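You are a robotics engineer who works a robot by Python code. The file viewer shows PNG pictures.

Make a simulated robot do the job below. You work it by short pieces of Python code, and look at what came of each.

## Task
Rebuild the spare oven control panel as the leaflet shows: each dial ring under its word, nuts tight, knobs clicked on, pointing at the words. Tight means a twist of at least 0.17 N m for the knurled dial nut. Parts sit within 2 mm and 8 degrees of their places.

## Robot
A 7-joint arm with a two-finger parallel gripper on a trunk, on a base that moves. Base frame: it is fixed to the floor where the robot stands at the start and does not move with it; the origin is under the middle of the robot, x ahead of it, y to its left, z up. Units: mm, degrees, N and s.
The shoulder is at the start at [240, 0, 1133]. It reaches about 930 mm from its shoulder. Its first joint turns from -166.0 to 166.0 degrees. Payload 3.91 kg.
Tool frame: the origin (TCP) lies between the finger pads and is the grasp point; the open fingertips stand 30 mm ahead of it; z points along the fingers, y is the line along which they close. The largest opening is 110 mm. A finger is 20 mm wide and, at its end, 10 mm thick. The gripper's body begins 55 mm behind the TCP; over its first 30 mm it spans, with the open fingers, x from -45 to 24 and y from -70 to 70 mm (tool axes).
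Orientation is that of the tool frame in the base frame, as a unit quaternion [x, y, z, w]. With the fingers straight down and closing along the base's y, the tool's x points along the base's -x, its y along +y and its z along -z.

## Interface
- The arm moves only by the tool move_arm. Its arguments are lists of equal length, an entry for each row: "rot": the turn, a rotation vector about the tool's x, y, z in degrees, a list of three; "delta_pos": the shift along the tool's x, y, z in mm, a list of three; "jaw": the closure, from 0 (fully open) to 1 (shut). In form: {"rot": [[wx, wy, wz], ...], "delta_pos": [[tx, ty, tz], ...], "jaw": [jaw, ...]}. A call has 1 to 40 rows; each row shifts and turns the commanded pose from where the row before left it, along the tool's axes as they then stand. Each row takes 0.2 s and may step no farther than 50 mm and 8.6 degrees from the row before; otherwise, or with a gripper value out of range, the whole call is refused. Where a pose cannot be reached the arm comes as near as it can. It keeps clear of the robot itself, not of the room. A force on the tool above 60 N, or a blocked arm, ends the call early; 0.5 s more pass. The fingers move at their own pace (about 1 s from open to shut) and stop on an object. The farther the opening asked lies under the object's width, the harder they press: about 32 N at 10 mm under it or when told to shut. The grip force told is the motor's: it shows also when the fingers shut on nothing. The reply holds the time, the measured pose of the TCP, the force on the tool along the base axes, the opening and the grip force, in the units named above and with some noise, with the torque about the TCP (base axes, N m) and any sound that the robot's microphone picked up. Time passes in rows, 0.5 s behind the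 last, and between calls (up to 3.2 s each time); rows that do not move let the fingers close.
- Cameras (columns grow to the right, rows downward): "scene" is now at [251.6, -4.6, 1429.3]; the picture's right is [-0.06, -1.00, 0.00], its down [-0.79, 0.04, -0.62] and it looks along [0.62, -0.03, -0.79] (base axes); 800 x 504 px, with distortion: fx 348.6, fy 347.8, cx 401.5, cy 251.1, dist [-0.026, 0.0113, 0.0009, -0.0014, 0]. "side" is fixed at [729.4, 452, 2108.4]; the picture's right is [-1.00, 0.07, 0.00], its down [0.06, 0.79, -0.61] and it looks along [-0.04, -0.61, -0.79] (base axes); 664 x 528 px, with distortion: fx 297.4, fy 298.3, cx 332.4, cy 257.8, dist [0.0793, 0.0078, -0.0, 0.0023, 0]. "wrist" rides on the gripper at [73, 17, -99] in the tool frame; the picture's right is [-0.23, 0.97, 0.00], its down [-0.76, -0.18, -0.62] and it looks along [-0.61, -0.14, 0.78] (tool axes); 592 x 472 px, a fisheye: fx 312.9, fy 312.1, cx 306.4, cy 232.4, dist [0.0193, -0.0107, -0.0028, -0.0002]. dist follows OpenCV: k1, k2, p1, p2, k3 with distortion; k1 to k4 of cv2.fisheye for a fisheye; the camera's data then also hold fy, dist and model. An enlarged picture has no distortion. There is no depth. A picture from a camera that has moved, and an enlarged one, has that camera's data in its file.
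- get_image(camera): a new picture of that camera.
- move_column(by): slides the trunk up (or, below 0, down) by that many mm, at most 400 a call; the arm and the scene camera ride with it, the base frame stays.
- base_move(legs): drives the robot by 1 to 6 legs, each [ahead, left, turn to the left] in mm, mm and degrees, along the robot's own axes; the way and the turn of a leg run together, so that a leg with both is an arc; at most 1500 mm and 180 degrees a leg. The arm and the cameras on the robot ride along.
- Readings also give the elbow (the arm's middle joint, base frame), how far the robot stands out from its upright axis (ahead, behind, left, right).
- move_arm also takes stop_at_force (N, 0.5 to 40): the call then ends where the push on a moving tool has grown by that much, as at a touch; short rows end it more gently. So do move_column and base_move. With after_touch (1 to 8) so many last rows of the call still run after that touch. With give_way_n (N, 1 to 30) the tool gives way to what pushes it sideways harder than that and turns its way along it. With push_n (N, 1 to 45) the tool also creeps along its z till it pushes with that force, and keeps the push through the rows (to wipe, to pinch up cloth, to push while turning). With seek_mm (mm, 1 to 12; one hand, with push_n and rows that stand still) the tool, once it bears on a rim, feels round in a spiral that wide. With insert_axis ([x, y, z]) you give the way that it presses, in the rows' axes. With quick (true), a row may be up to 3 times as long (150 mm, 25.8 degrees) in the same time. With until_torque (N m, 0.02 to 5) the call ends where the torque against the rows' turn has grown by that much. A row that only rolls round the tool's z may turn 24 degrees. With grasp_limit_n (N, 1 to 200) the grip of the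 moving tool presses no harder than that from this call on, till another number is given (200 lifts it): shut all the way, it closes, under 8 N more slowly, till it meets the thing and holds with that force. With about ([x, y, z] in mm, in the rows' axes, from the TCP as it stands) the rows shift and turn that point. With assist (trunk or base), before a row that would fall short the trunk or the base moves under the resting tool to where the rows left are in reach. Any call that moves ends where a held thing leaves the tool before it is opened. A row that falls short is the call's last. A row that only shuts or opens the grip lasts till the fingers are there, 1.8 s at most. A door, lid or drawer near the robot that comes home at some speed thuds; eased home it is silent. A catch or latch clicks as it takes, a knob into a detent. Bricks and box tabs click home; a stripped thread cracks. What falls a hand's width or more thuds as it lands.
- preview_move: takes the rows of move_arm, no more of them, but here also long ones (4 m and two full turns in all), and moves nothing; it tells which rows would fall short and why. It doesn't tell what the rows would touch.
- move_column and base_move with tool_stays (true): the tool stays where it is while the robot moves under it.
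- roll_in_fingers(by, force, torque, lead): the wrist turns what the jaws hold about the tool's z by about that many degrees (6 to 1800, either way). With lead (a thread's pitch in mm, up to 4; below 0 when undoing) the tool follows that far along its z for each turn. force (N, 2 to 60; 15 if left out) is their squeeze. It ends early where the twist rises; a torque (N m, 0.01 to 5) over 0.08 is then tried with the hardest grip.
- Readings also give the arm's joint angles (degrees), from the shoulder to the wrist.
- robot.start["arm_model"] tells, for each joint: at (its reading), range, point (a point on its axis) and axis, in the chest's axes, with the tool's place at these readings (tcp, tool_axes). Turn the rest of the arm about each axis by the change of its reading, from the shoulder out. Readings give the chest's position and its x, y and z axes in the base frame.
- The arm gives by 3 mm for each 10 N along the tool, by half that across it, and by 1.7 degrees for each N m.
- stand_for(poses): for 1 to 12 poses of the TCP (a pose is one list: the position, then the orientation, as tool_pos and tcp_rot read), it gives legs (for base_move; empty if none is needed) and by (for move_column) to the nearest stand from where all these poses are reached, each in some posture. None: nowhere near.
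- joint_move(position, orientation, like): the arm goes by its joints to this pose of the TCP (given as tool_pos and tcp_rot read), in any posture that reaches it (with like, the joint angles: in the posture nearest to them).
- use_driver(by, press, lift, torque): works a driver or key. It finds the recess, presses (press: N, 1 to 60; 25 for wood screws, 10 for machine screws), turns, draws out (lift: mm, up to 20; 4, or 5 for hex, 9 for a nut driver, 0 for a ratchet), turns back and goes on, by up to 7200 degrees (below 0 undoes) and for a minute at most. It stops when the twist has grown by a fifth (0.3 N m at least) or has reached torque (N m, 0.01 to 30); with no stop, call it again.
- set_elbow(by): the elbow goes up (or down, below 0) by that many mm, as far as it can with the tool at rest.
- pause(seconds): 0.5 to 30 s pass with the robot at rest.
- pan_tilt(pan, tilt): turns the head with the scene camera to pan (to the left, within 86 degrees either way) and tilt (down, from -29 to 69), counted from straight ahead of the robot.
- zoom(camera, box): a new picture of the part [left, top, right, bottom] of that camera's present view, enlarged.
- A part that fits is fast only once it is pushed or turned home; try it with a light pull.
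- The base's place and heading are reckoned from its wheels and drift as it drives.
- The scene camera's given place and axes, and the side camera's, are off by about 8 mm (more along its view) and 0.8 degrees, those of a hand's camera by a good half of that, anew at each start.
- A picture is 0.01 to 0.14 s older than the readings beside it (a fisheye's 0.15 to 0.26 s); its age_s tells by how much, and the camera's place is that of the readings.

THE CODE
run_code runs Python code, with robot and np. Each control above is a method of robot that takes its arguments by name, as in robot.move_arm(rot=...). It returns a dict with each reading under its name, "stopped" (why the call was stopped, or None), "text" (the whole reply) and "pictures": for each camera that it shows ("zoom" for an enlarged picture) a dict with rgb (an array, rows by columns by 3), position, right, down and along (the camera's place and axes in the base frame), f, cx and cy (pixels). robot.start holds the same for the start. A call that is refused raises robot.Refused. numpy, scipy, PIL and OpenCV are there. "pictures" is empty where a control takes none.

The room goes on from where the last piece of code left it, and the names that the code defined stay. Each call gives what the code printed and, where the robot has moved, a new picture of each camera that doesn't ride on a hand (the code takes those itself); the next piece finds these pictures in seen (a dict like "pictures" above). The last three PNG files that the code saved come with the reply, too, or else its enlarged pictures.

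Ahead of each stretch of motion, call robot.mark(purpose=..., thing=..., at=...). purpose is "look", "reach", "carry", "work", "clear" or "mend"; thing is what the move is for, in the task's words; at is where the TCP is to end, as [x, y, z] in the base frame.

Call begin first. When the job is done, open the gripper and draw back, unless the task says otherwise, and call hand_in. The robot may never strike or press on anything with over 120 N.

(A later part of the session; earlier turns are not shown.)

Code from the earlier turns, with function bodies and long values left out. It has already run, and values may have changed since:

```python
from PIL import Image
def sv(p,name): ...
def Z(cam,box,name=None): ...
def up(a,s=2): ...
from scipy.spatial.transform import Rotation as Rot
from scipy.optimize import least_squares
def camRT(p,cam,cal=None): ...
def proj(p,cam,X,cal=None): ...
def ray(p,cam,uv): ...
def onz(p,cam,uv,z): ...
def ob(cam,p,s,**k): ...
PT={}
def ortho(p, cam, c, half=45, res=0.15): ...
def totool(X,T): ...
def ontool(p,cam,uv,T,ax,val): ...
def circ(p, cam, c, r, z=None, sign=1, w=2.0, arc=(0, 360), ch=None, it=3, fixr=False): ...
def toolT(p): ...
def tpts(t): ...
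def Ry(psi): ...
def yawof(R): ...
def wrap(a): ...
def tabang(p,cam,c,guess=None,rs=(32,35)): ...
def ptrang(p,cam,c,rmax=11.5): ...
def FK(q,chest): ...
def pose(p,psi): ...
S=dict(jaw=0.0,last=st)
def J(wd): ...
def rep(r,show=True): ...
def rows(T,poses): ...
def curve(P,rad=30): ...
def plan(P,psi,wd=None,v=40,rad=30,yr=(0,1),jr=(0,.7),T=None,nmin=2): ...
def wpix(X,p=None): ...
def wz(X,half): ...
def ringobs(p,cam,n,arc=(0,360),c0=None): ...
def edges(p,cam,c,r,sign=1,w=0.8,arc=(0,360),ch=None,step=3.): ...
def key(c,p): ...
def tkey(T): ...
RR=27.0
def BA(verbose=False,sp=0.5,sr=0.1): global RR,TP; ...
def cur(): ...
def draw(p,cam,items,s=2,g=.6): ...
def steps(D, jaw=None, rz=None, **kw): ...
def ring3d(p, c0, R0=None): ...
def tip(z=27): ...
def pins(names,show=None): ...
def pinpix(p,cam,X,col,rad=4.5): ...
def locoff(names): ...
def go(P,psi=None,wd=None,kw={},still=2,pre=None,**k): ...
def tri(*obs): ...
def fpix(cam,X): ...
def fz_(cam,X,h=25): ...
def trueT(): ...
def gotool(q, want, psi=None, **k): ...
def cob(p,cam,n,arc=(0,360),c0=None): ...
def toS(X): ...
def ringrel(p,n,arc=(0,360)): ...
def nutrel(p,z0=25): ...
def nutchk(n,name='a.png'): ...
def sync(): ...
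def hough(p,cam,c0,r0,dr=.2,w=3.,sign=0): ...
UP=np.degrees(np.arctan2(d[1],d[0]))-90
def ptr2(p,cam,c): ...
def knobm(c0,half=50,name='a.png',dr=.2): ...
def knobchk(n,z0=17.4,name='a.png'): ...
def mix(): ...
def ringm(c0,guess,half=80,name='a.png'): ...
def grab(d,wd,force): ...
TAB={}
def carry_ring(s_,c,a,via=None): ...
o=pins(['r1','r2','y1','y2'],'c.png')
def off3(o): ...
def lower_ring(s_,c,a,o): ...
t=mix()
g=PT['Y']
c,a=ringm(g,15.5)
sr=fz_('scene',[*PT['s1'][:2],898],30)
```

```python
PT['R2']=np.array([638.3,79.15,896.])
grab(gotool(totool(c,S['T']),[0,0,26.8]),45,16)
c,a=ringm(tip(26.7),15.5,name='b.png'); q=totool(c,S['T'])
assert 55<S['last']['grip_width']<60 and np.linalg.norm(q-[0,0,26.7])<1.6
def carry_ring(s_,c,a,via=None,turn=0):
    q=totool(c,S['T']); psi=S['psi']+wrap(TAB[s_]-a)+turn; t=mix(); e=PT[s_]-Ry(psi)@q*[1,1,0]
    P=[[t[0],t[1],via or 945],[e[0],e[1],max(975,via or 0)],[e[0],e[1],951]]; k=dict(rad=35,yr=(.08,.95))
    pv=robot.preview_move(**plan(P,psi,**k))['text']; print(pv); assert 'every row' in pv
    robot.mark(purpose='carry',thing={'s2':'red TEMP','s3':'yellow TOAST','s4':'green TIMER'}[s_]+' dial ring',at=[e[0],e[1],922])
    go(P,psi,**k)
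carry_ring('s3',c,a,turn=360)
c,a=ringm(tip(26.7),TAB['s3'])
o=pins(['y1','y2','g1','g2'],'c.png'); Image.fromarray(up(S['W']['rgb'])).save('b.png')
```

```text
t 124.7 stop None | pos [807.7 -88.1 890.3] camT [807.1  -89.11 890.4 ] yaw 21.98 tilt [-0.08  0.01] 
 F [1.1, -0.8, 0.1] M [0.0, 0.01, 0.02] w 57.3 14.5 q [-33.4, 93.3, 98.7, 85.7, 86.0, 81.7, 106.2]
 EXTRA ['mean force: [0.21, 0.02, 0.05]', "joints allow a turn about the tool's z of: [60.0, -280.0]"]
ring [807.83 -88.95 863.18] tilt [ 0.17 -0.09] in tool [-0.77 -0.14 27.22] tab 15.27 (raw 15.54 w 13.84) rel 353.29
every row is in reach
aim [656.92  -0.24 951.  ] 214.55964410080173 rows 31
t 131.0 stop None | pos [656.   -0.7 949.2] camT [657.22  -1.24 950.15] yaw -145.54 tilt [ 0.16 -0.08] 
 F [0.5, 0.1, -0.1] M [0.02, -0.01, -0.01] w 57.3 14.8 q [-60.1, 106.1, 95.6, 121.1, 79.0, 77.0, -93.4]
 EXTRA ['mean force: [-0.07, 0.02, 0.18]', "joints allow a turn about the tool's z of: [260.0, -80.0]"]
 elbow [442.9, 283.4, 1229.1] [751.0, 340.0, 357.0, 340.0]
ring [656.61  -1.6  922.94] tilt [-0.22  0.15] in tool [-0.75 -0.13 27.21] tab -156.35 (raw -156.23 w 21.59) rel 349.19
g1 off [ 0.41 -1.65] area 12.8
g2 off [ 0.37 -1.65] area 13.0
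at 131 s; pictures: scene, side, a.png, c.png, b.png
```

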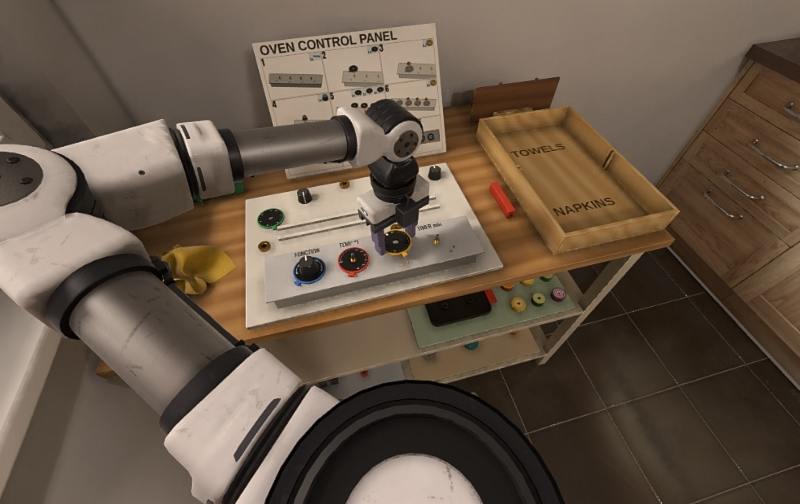

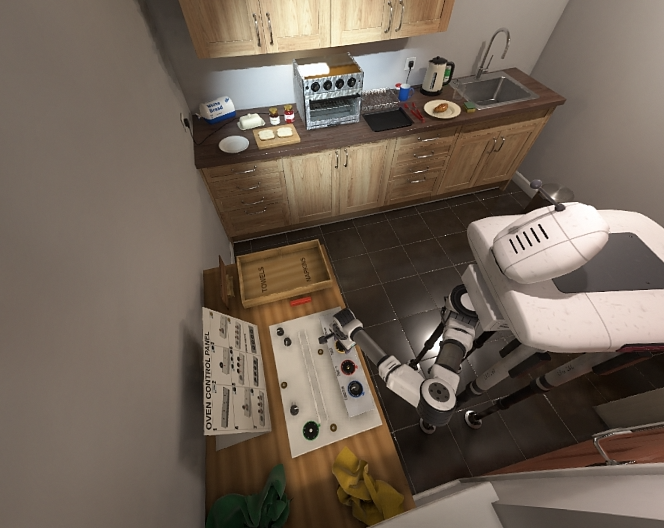

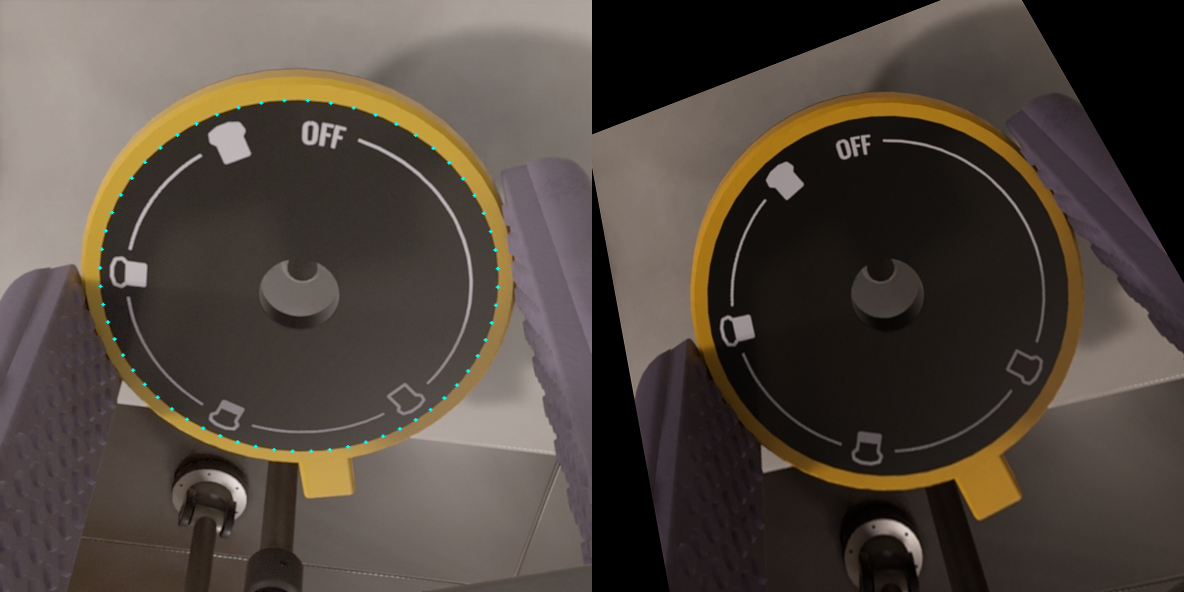

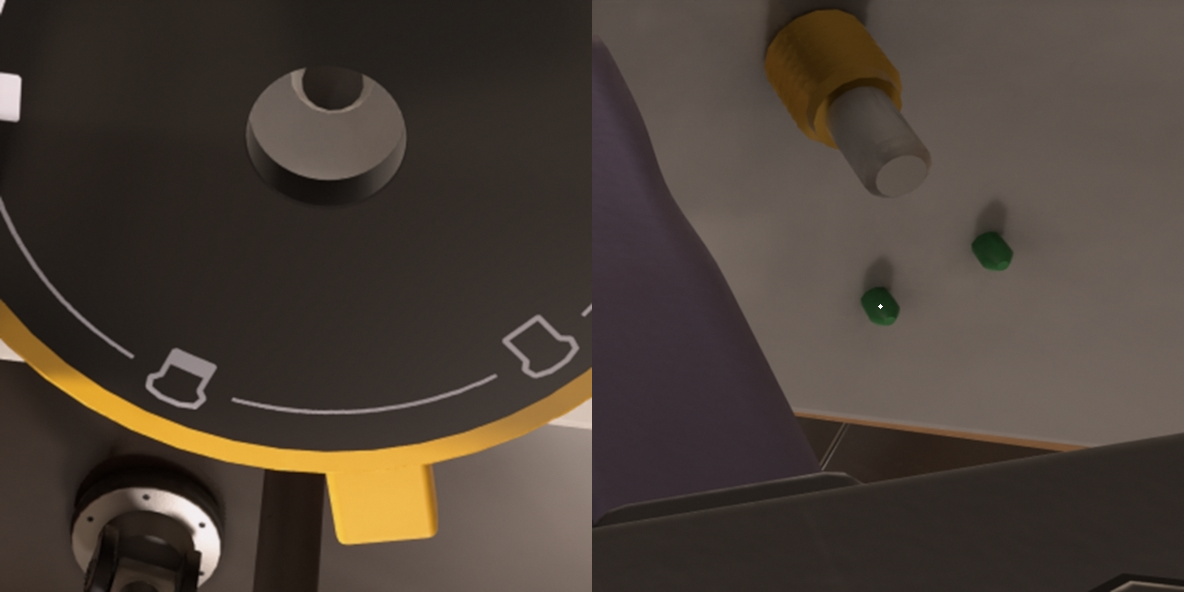

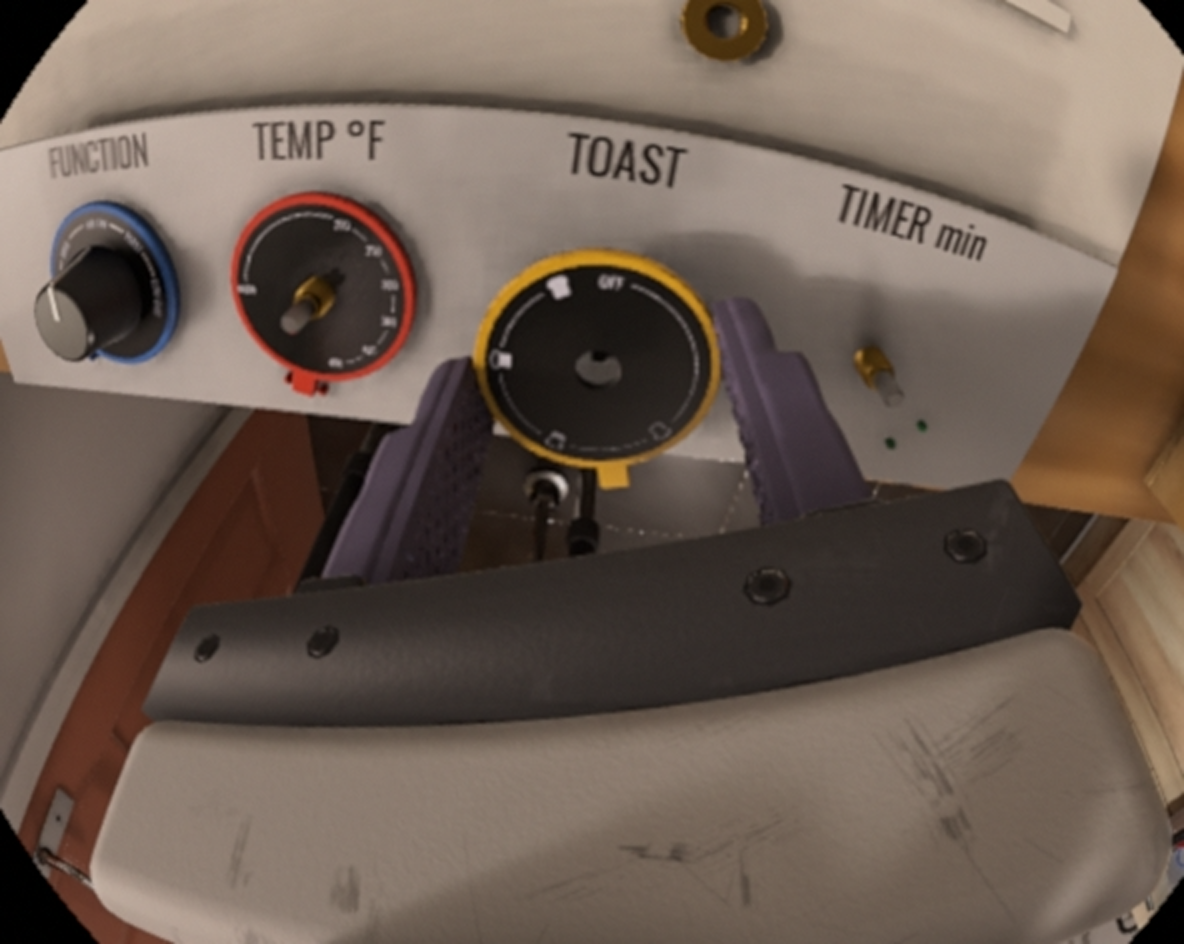

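```python
def ringpt(n,half=70,off=0):
    p=wz(PT[n],half); c,r,e,k=circ(p,'wrist',PT[n]+off,27,w=2.2,it=4); print(n,'off',c-PT[n],'r %.2f e %.3f'%(r,e),k); return (c-PT[n],p,proj(p,'wrist',c))
def shaftpt(n,off=0):
    p=wz(PT[n],42); sc,c,r=hough(p,'wrist',PT[n]+off,2.2,.2,w=1.5); print(n,'off',c-PT[n],'r %.2f sc %.2f'%(r,sc)); return (c-PT[n],p,proj(p,'wrist',c))
of=o['g1'][0]; o['R2']=ringpt('R2',off=of); o['s4']=shaftpt('s4',of); o['s3']=shaftpt('s3',of)
off=off3(o)
Image.fromarray(np.hstack([draw(o[n][1],'wrist',[(PT[n]+off,2.2,(255,0,0))],1) for n in ['s3','s4']])).save('c.png')
e3=np.linalg.norm(proj(o['s3'][1],'wrist',PT['s3']+off)-o['s3'][2]); print(e3); assert e3<6
c=lower_ring('s3',c,yawof(S['T'][0])-6.7,o)
```

```text
R2 off [ 0.86 -1.03  0.  ] r 27.08 e 0.015 120
s4 off [ 0.01 -2.05  0.  ] r 2.20 sc 0.23
s3 off [-0.39 -1.55  0.  ] r 2.10 sc 0.21
off3 [ 0.38 -1.33  0.74] res 4.78
4.811983169662198
off3 [ 0.38 -1.33  0.74] res 4.78
corr [-0.02 -0.3  -7.88] 0.06281995107747207
t 134.2 stop stopped in row 14: the force on the tool changed by as much as was asked; the commanded pose now lies on the row's line, as far along as the tool got | pos [655.4  -1.2 922.3] camT [657.18  -1.22 923.18] yaw -145.62 tilt [ 0.21 -0.07] 
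 F [0.6, 0.6, 0.9] M [0.0, 0.04, 0.0] w 57.3 14.7 q [-59.2, 104.4, 99.0, 121.1, 82.2, 75.0, -94.2]
 EXTRA ["joints allow a turn about the tool's z of: [260.0, -80.0]", "stopped in row 14: the force on the tool changed by as much as was asked; the commanded pose now lies on the row's line, as far along as the tool got"]
ring [656.6   -1.56 896.04] tilt [-0.17  0.11] in tool [-0.74 -0.13 27.13] tab -152.19 (raw -151.92 w 21.95) rel 353.43
at 134 s; pictures: scene, side, c.png, a.png, b.png
```

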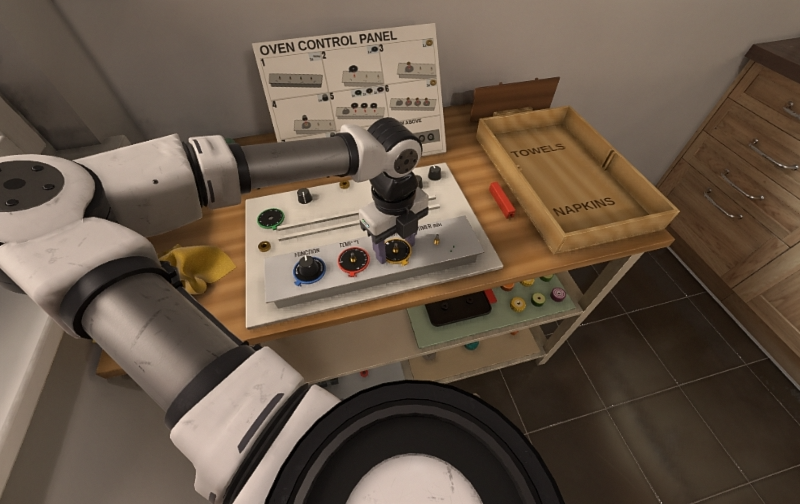

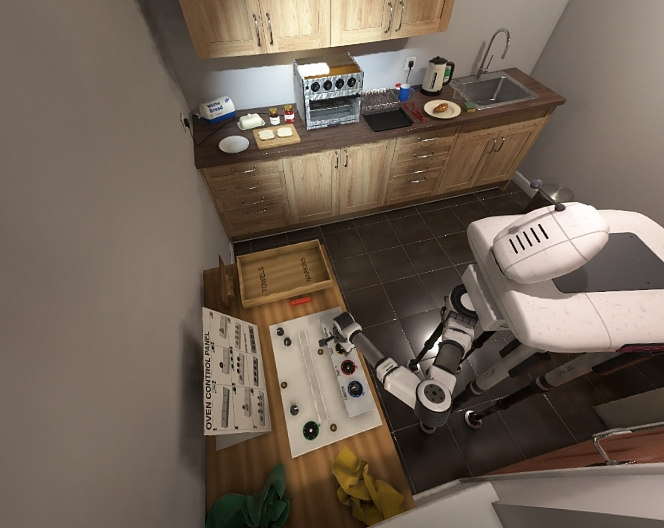

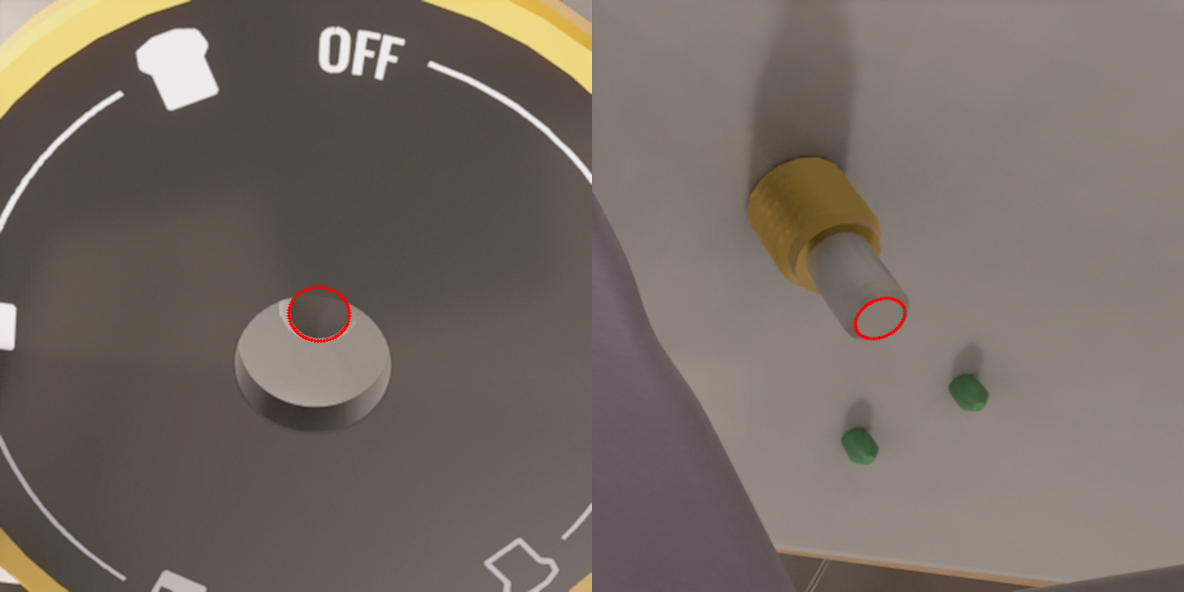

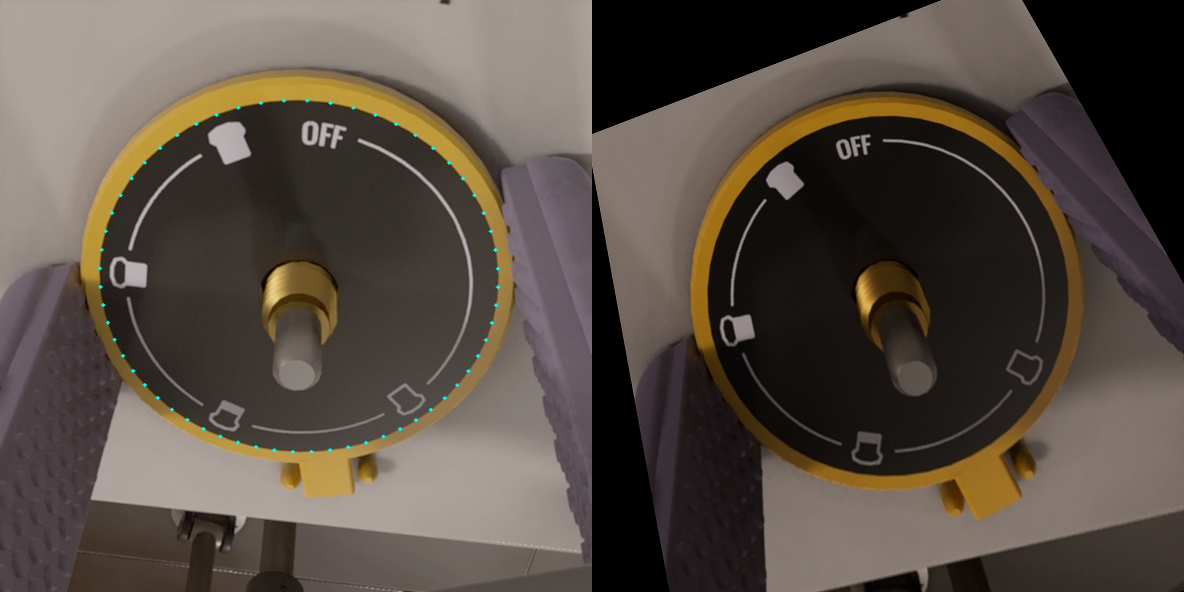

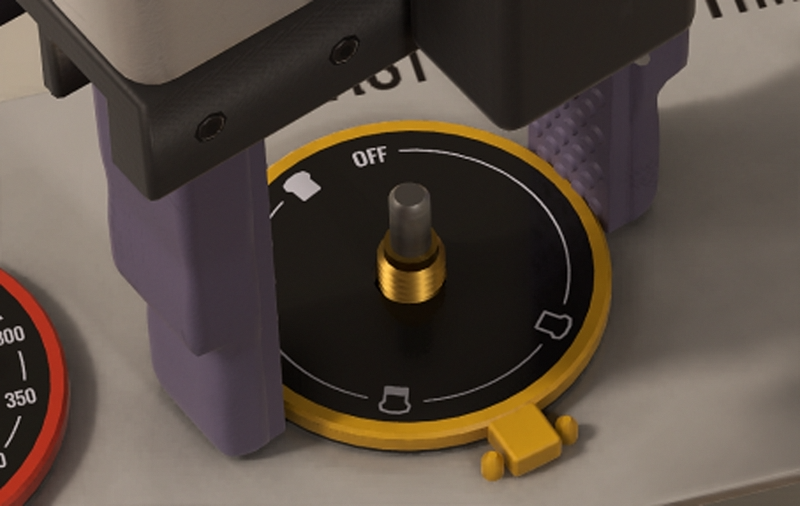

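```python
robot.mark(purpose='clear',thing='yellow TOAST dial ring',at=S['last']['tool_pos'])
steps([[0,0,0]],jaw=J(68))
sg_=fz_('scene',PT['G'],30); g=circ(sg_,'scene',PT['G'],27,w=2.2); print(g); g=PT['G']
t=mix(); P=[[t[0],t[1],985],[g[0],g[1],960],[g[0],g[1],896]]; k=dict(rad=35,yr=(.15,.9),jr=(.1,.7))
pv=robot.preview_move(**plan(P,188,72,**k))['text']; print(pv); assert 'every row' in pv
robot.mark(purpose='reach',thing='green TIMER dial ring',at=[g[0],g[1],882])
go(P,188,72,**k)
c,a=ringm(g,203.3)
sr=fz_('scene',[*PT['s3'][:2],898],30); sv(sr,'b.png'); print(circ(sr,'scene',[*PT['s3'][:2],896],27),PT['s3'])
sr=fz_('scene',[*PT['s2'][:2],898],30); print(circ(sr,'scene',[*PT['s2'][:2],896],27),PT['R2'])
```

```text
t 135.0 stop None | pos [655.3  -0.9 922.4] camT [657.88  -1.68 923.07] yaw -145.61 tilt [0.27 0.02] 
 F [0.4, 0.3, -0.1] M [0.0, 0.01, 0.01] w 67.5 0.1 q [-59.1, 104.4, 99.0, 121.1, 82.2, 75.0, -94.3]
 EXTRA ['mean force: [0.31, 0.02, 0.28]', "joints allow a turn about the tool's z of: [260.0, -80.0]"]
(array([794.24, 273.17, 855.77]), np.float64(27.038862750403727), np.float64(0.02021715486667297), 120)
every row is in reach
aim [794.18 273.13 896.  ] 188 rows 15
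t 138.1 stop None | pos [792.5 273.5 894.8] camT [792.75 272.59 894.22] yaw -171.65 tilt [-0.18 -0.11] 
 F [0.8, 0.5, 0.5] M [-0.01, 0.01, 0.01] w 70.5 0.2 q [-62.6, 94.4, 100.9, 74.0, 82.5, 81.0, -18.6]
 EXTRA ['mean force: [-0.36, 0.04, -0.64]', "joints allow a turn about the tool's z of: [190.0, -150.0]"]
 elbow [436.4, 303.0, 1150.9] [894.0, 340.0, 370.0, 340.0]
ring [793.85 272.74 855.01] tilt [-0.21 -0.19] in tool [ 1.24 -0.05 39.21] tab -157.32 (raw -156.40 w 12.09) rel 14.33
(array([656.15,  -1.49, 896.  ]), np.float64(27.04661222301639), np.float64(0.017697736201711223), 120) [656.21  -0.57 914.32]
(array([638.58,  79.05, 896.  ]), np.float64(27.077901116079772), np.float64(0.01945744385224124), 120) [638.3   79.15 896.  ]
at 138 s; pictures: scene, side, a.png, b.png
```

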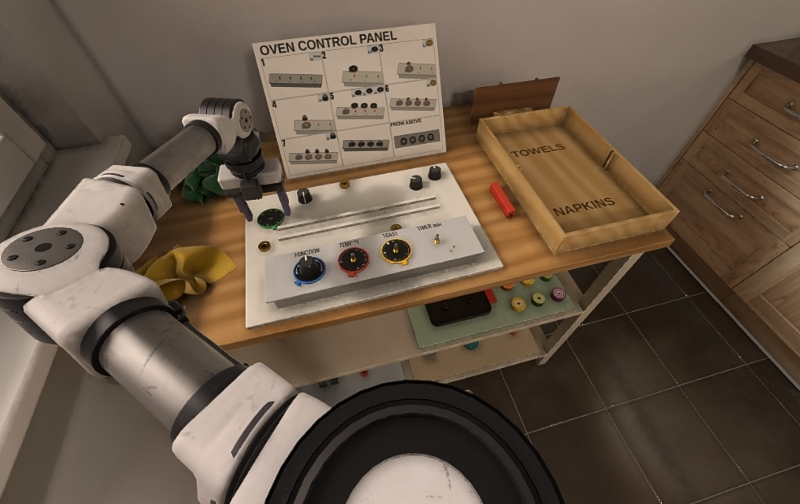

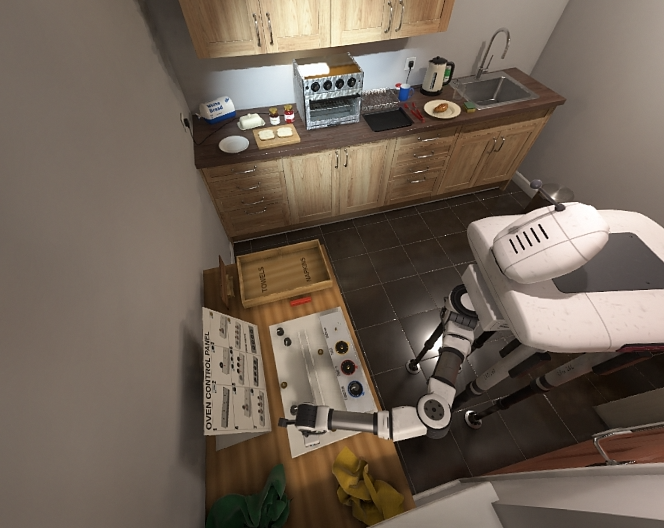

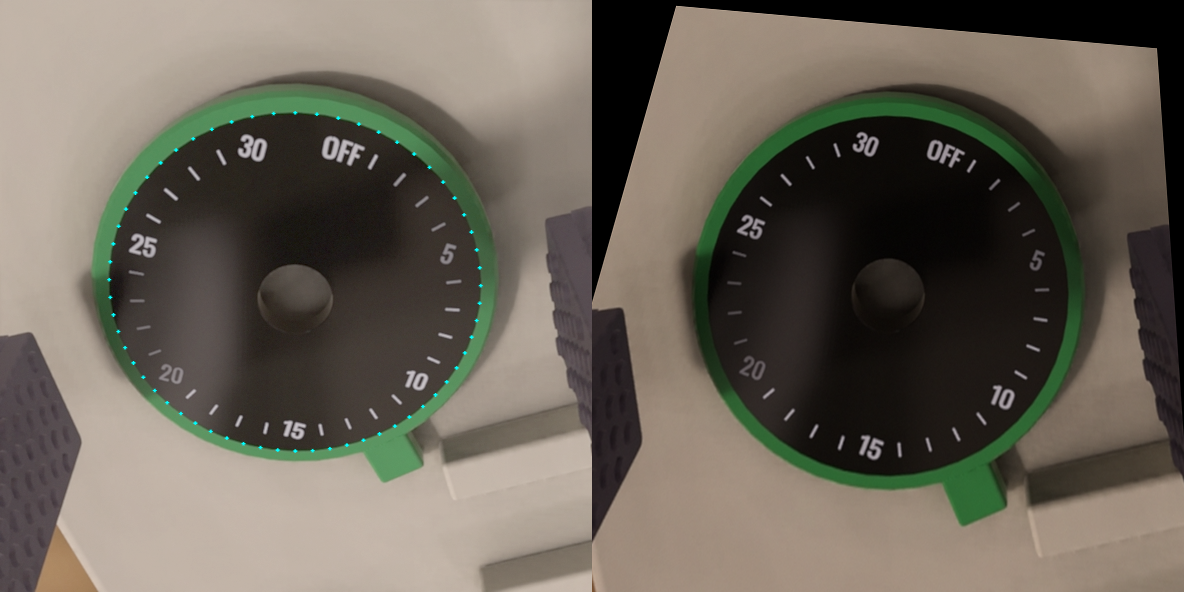

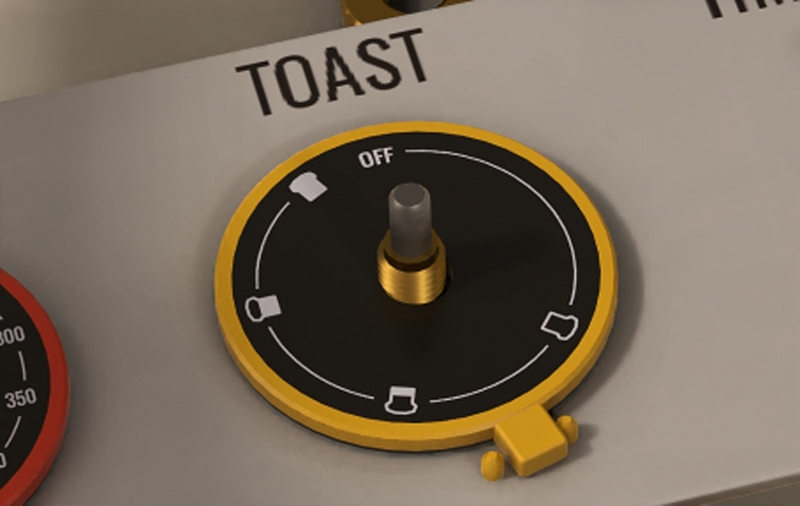

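```python
PT['Y2']=np.array([655.9,-1.4,896.])
grab(gotool(totool(c,S['T']),[0,0,26.7]),45,16)
c,a=ringm(tip(26.7),203.5,name='b.png'); q=totool(c,S['T']); a+=0.9; relG=a-yawof(S['T'][0])
assert 55<S['last']['grip_width']<60 and np.linalg.norm(q-[0,0,26.7])<1.6
carry_ring('s4',c,a,via=955)
c,a=ringm(tip(26.7),TAB['s4'])
o={}; o['Y2']=ringpt('Y2'); of=o['Y2'][0]; o['R2']=ringpt('R2',50,of); o['s4']=shaftpt('s4',of); o['s3']=shaftpt('s3',of)
off=off3(o); print(PT['s4']+off-c, (yawof(S['T'][0])+relG)%360)
Image.fromarray(np.hstack([draw(o[n][1],'wrist',[(PT[n]+off,2.2,(255,0,0))],1) for n in ['s3','s4']])).save('c.png')
```

```text
t 140.4 stop None | pos [793.9 272.9 881.4] camT [795.03 272.8  882.89] yaw -171.63 tilt [-0.31 -0.09] 
 F [0.2, -0.8, -0.1] M [0.0, -0.02, -0.01] w 58.3 15.6 q [-62.1, 93.4, 101.6, 73.1, 83.2, 80.1, -18.4]
 EXTRA ['mean force: [0.12, 0.01, 0.41]', "joints allow a turn about the tool's z of: [190.0, -150.0]"]
ring [794.3  272.82 856.27] tilt [-0.02 -0.08] in tool [-0.57 -0.15 26.62] tab -157.46 (raw -156.43 w 12.18) rel 14.17
every row is in reach
aim [674.97 -79.98 951.  ] 222.0045056817146 rows 16
t 143.7 stop None | pos [672.4 -78.  948.1] camT [674.69 -79.32 949.1 ] yaw -138.21 tilt [ 0.27 -0.18] 
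 F [0.7, 0.8, -0.2] M [-0.02, -0.04, 0.01] w 58.3 14.8 q [-47.5, 106.1, 96.6, 116.4, 78.4, 76.9, -108.5]
 EXTRA ['mean force: [0.38, -0.1, -0.51]', "joints allow a turn about the tool's z of: [280.0, -70.0]"]
 elbow [503.4, 233.0, 1228.8] [764.0, 340.0, 340.0, 340.0]
ring [674.23 -79.72 922.26] tilt [-0.38 -0.04] in tool [-0.64 -0.16 26.84] tab -117.75 (raw -116.55 w 0.73) rel 20.45
Y2 off [ 1.95 -1.81  0.  ] r 26.85 e 0.015 120
R2 off [ 2.31 -2.37  0.  ] r 26.82 e 0.028 120
s4 off [ 0.65 -1.81  0.  ] r 2.00 sc 0.16
s3 off [ 1.25 -1.91  0.  ] r 2.20 sc 0.24
off3 [ 0.9  -1.79 -0.23] res 4.64
[ 1.12 -2.32 -8.19] 236.864961228838
at 144 s; pictures: scene, side, b.png, a.png, c.png
```

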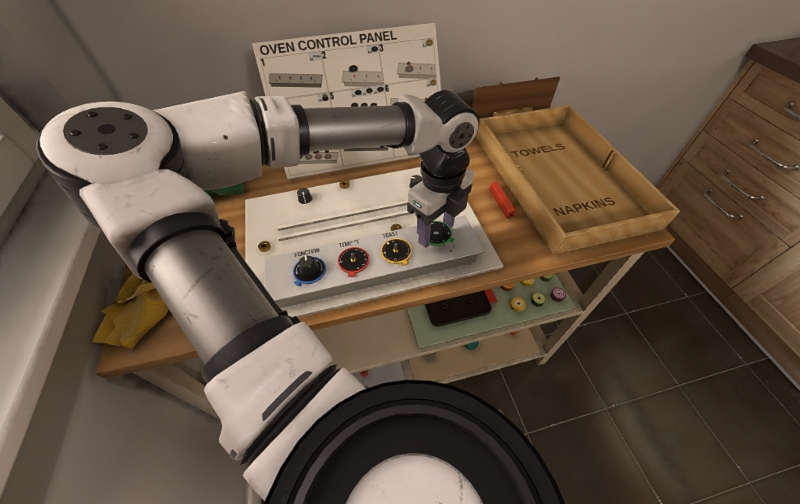

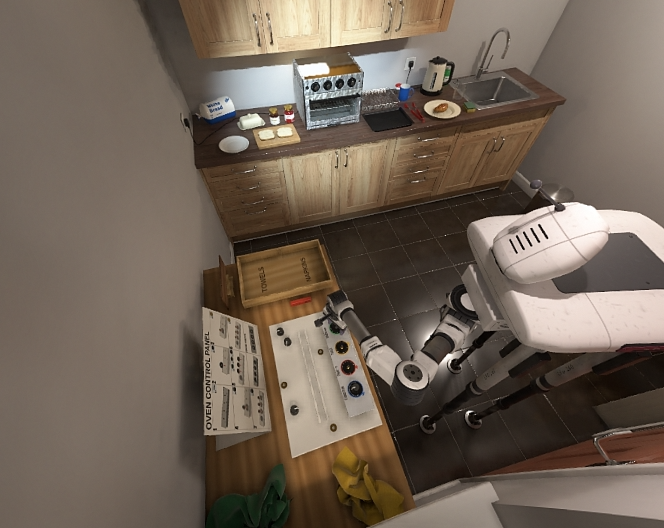

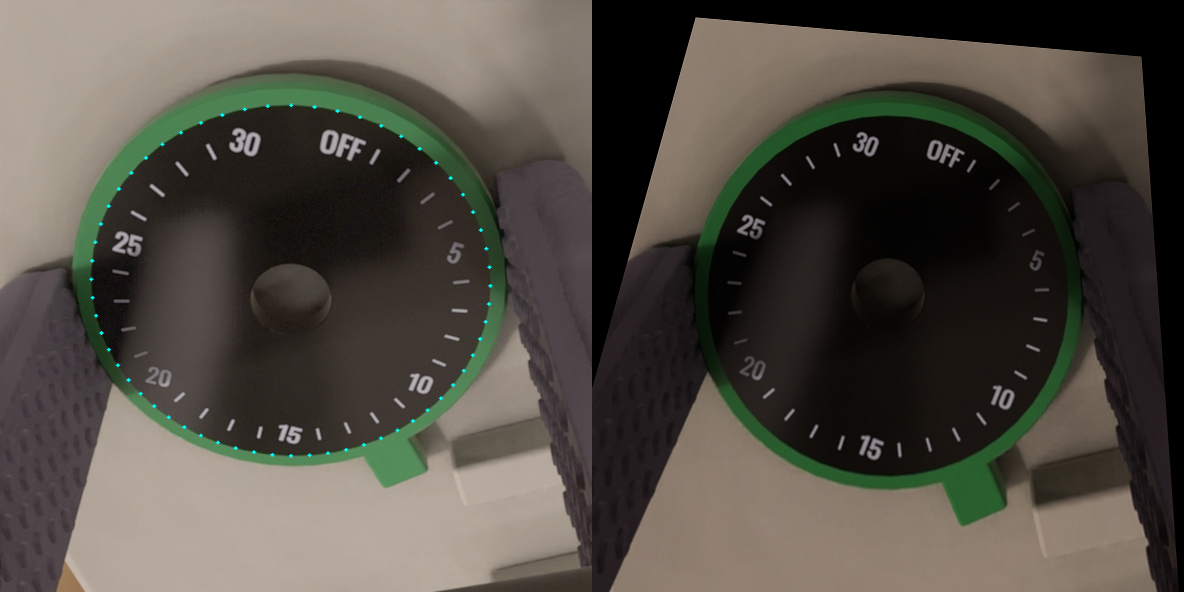

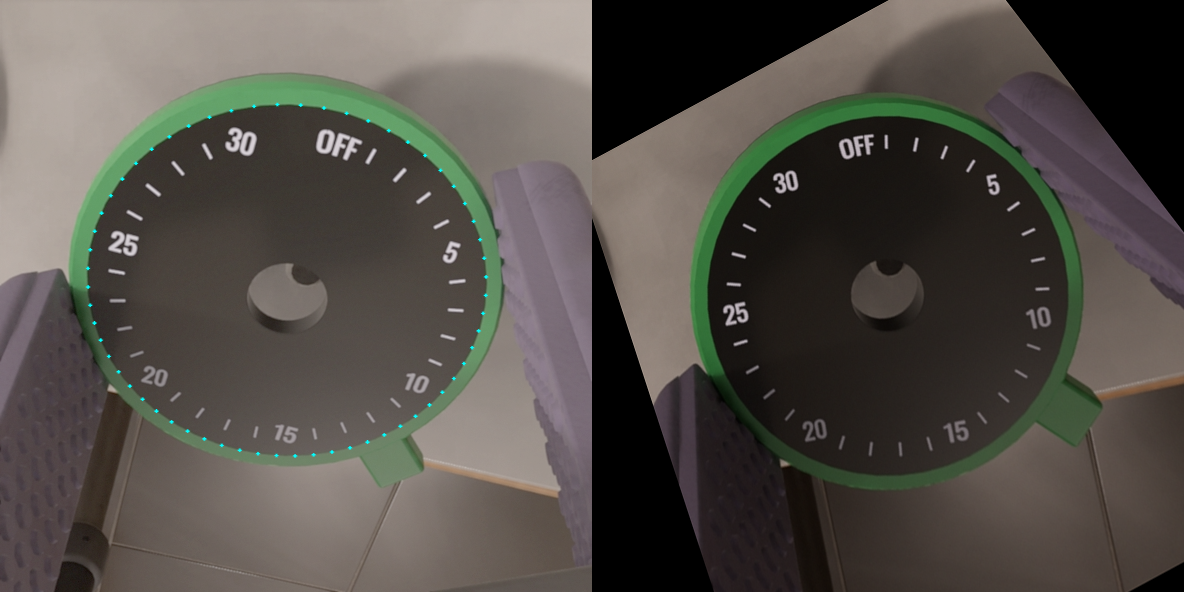

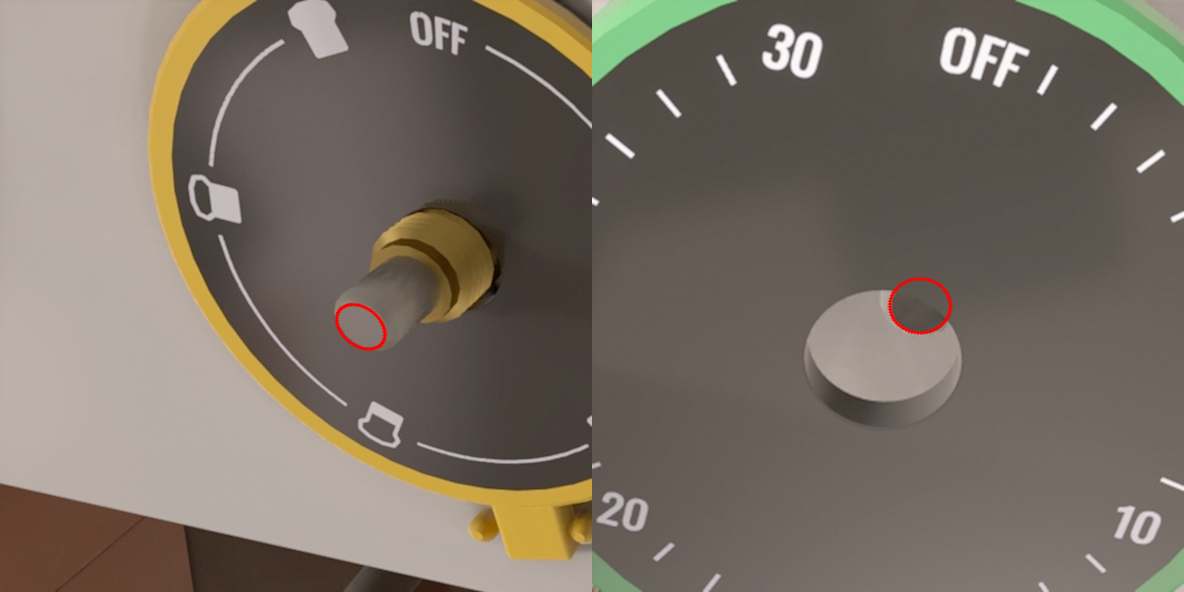

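```python
def loc(o,rings=('B2','R2','Y2','G2')):
    # maps true world points into the present picture's frame
    t0=S['T'][1]; E={}
    for n,(d,p_,uv) in o.items():
        if n in rings:
            c,r,e,k=circ(p_,'wrist',PT[n]+d,27,w=1,it=2); E[n]=ray(p_,'wrist',edges(p_,'wrist',c,r,step=8.))
    def M(x,X): return t0+x[:3]+Rot.from_rotvec(np.radians(x[3:6])).apply(np.asarray(X,float)-t0)
    def F(x):
        r=[x[:3]/1.5,x[3:6]/.15,x[6:]/.25]; nz=Rot.from_rotvec(np.radians(x[3:6])).apply([0,0,1.])
        for n,(d,p_,uv) in o.items():
            if n not in E: r.append((proj(p_,'wrist',M(x,PT[n]))-uv)/2.)
        for i,(n,(t,d)) in enumerate(E.items()):
            C=M(x,PT[n]+[*x[6+2*i:8+2*i],0]); s=((C-t)@nz)/(d@nz); r.append((np.linalg.norm(t+d*s[:,None]-C,axis=1)-(RR-.015))/.12)
        return np.concatenate(r)
    s=least_squares(F,np.zeros(6+2*len(E)),loss='soft_l1'); print('loc',s.x,'max res %.2f'%abs(s.fun).max())
    return lambda X:M(s.x,X)
M=loc(o); print(M(PT['s4'])-c,M([*PT['s4'][:2],896])-c)
d=M([*PT['s4'][:2],896])-c; e=M(PT['s1'])-M(PT['s4']); dy=np.degrees(np.arctan2(e[1],e[0]))-90-UP
da=wrap(TAB['s4']+dy-(yawof(S['T'][0])+relG+.2)); print(d,da); assert np.linalg.norm(d[:2]-[1.12,-2.32])<.8
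k=(-d[2]-2.5)/25
steps([[d[0],d[1],-1*k]]+[[0,0,-2*k]]+[[0,0,-4.5*k]]*3+[[0,0,-3.5*k]]+[[0,0,-3*k]]+[[0,0,-2*k]]+[[0,0,-1]]*7,rz=[da]+[0]*14,stop_at_force=3)
c,a=ringm(tip(26.7),TAB['s4']); sv(fz_('scene',[*PT['s4'][:2],898],30),'b.png')
```

```text
loc [ 0.31 -1.8  -0.72 -0.07 -0.12 -0.41  0.5   0.18  0.1   0.06] max res 2.72
[ 0.59 -2.38 -8.69] [  0.63  -2.4  -26.99]
[  0.63  -2.4  -26.99] -0.02842603282692835
t 145.6 stop stopped in row 7: the force on the tool changed by as much as was asked; the commanded pose now lies on the row's line, as far along as the tool got | pos [674.6 -80.  931.8] camT [675.61 -80.42 932.08] yaw -138.26 tilt [ 0.25 -0.1 ] 
 F [0.0, -0.2, 0.5] M [-0.02, -0.04, 0.0] w 58.3 14.5 q [-46.5, 105.0, 98.6, 116.1, 80.2, 75.7, -109.1]
 EXTRA ["joints allow a turn about the tool's z of: [280.0, -70.0]", "stopped in row 7: the force on the tool changed by as much as was asked; the commanded pose now lies on the row's line, as far along as the tool got"]
ring [675.31 -80.7  905.64] tilt [0.12 0.29] in tool [-0.47 -0.1  26.44] tab -117.96 (raw -116.76 w 0.41) rel 20.30
at 146 s; pictures: scene, side, a.png, b.png
```

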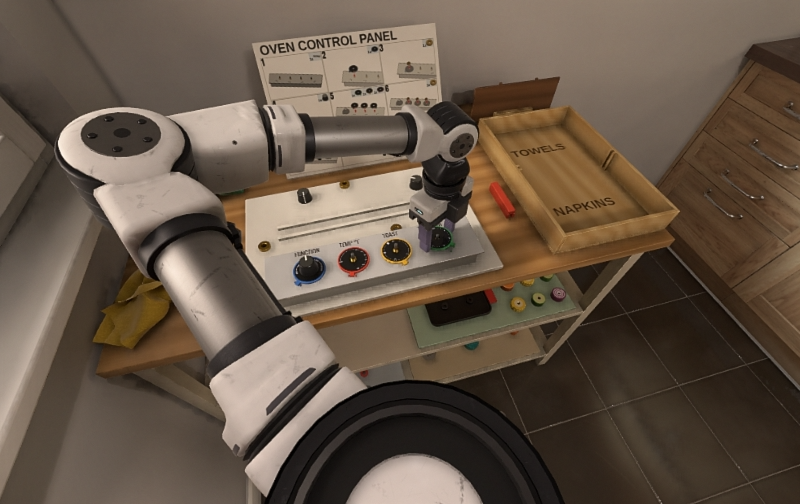

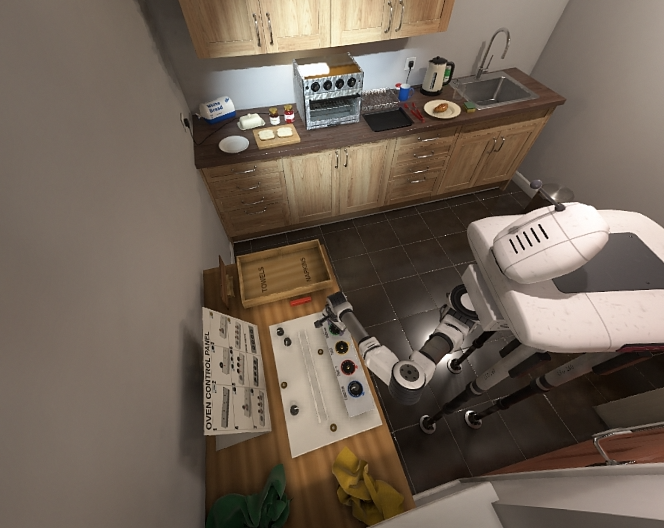

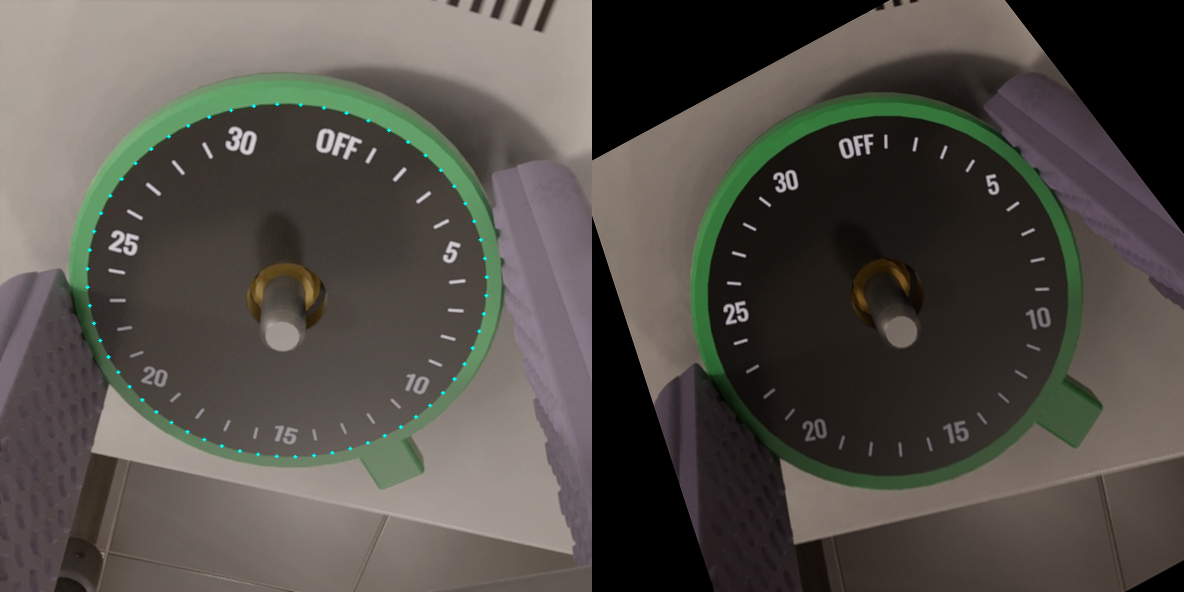

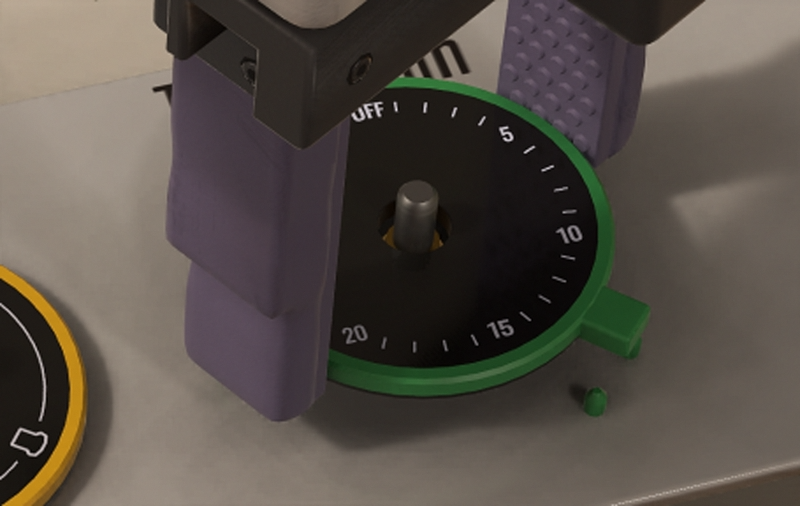

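```python
o={}; o['Y2']=ringpt('Y2'); of=o['Y2'][0]; o['R2']=ringpt('R2',50,of); o['s4']=shaftpt('s4',of); o['s3']=shaftpt('s3',of); o['s2']=shaftpt('s2',of)
M=loc(o); d=M([*PT['s4'][:2],896])-c; print(d)
ss=fz_('scene',[*PT['s4'][:2],905],26)
cs=circ(ss,'scene',[*PT['s4'][:2],896-d[2]],27); hs=hough(ss,'scene',PT['s4'],2.2,.2,w=1.5); print(cs,hs,hs[1]-cs[0])
Image.fromarray(np.hstack([draw(o[n][1],'wrist',[(M(PT[n]),2.2,(255,0,0))],1) for n in ['s3','s4']])).save('c.png')
Image.fromarray(draw(ss,'scene',[(hs[1],2.2,(255,0,0)),(cs[0],27,(255,0,0))],1)).save('a.png')
```

```text
Y2 off [ 1.2  -0.24  0.  ] r 26.84 e 0.015 120
R2 off [ 1.4 -0.7  0. ] r 26.88 e 0.015 116
s4 off [ 0.3  -0.14  0.  ] r 2.20 sc 0.25
s3 off [ 0.6  -0.44  0.  ] r 2.20 sc 0.24
s2 off [ 0.7  -0.84  0.  ] r 2.20 sc 0.25
loc [-0.14 -0.29 -0.88  0.06 -0.07 -0.21  0.49  0.21  0.33  0.11] max res 1.96
[ -0.96   0.21 -10.53]
(array([674.84, -80.82, 906.53]), np.float64(27.07146944034349), np.float64(0.036036420542277625), 73) (np.float64(0.2399413978865934), array([674.54, -80.54, 914.3 ]), np.float64(2.3000000000000003)) [-0.29  0.28  7.77]
at 146 s; pictures: c.png, a.png
```

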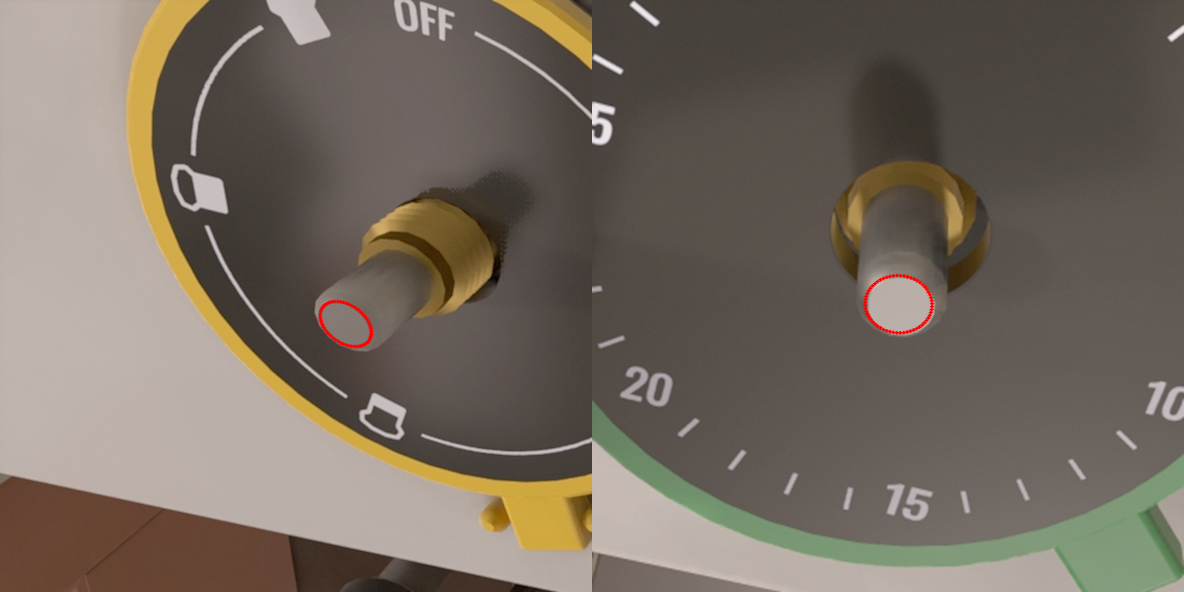

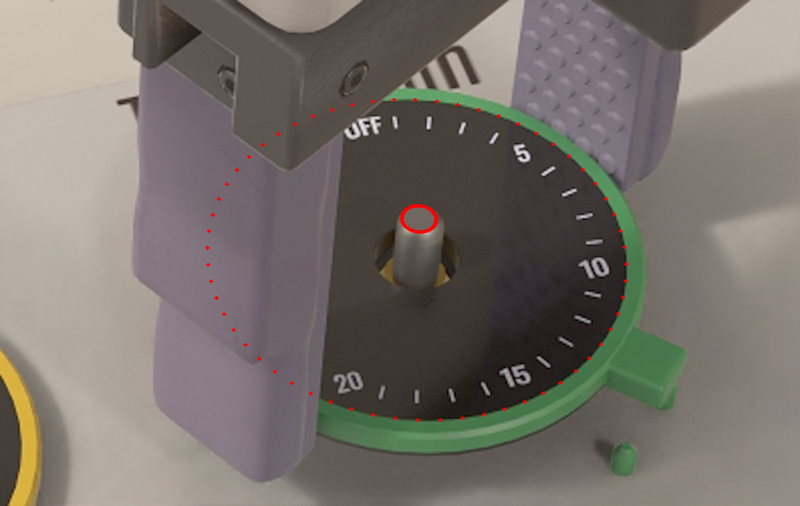

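```python
steps([[-.7,.28,0],[0,0,-1],[0,0,-1.5],[0,0,-2],[0,0,-2],[0,0,-1.5]]+[[0,0,-1]]*7,stop_at_force=3)
c,a=ringm(tip(26.7),TAB['s4']); sv(fz_('scene',[*PT['s4'][:2],898],30),'b.png')
o={}; o['Y2']=ringpt('Y2'); of=o['Y2'][0]; o['s4']=shaftpt('s4',of); o['s3']=shaftpt('s3',of)
M=loc(o); d=M([*PT['s4'][:2],896])-c; print(d)
```

```text
t 148.2 stop stopped in row 11: the force on the tool changed by as much as was asked; the commanded pose now lies on the row's line, as far along as the tool got | pos [673.9 -81.  922.5] camT [674.2  -81.08 923.34] yaw -138.27 tilt [ 0.36 -0.09] 
 F [0.4, -1.0, 0.2] M [-0.02, 0.06, 0.01] w 58.3 15.0 q [-46.2, 104.3, 99.7, 116.3, 81.4, 74.9, -109.5]
 EXTRA ["joints allow a turn about the tool's z of: [280.0, -70.0]", "stopped in row 11: the force on the tool changed by as much as was asked; the commanded pose now lies on the row's line, as far along as the tool got"]
ring [673.94 -81.38 896.85] tilt [0.01 0.28] in tool [-0.49 -0.09 26.49] tab -118.50 (raw -117.33 w 3.94) rel 19.77
Y2 off [-0.12 -0.56  0.  ] r 27.09 e 0.028 120
s4 off [-1.12 -1.36  0.  ] r 2.30 sc 0.25
s3 off [-0.92 -0.66  0.  ] r 2.20 sc 0.25
loc [-0.68 -1.05  0.58 -0.01 -0.19 -0.17  0.55  0.25] max res 2.20
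[-0.08  0.08 -0.27]
at 148 s; pictures: scene, side, a.png, b.png
```

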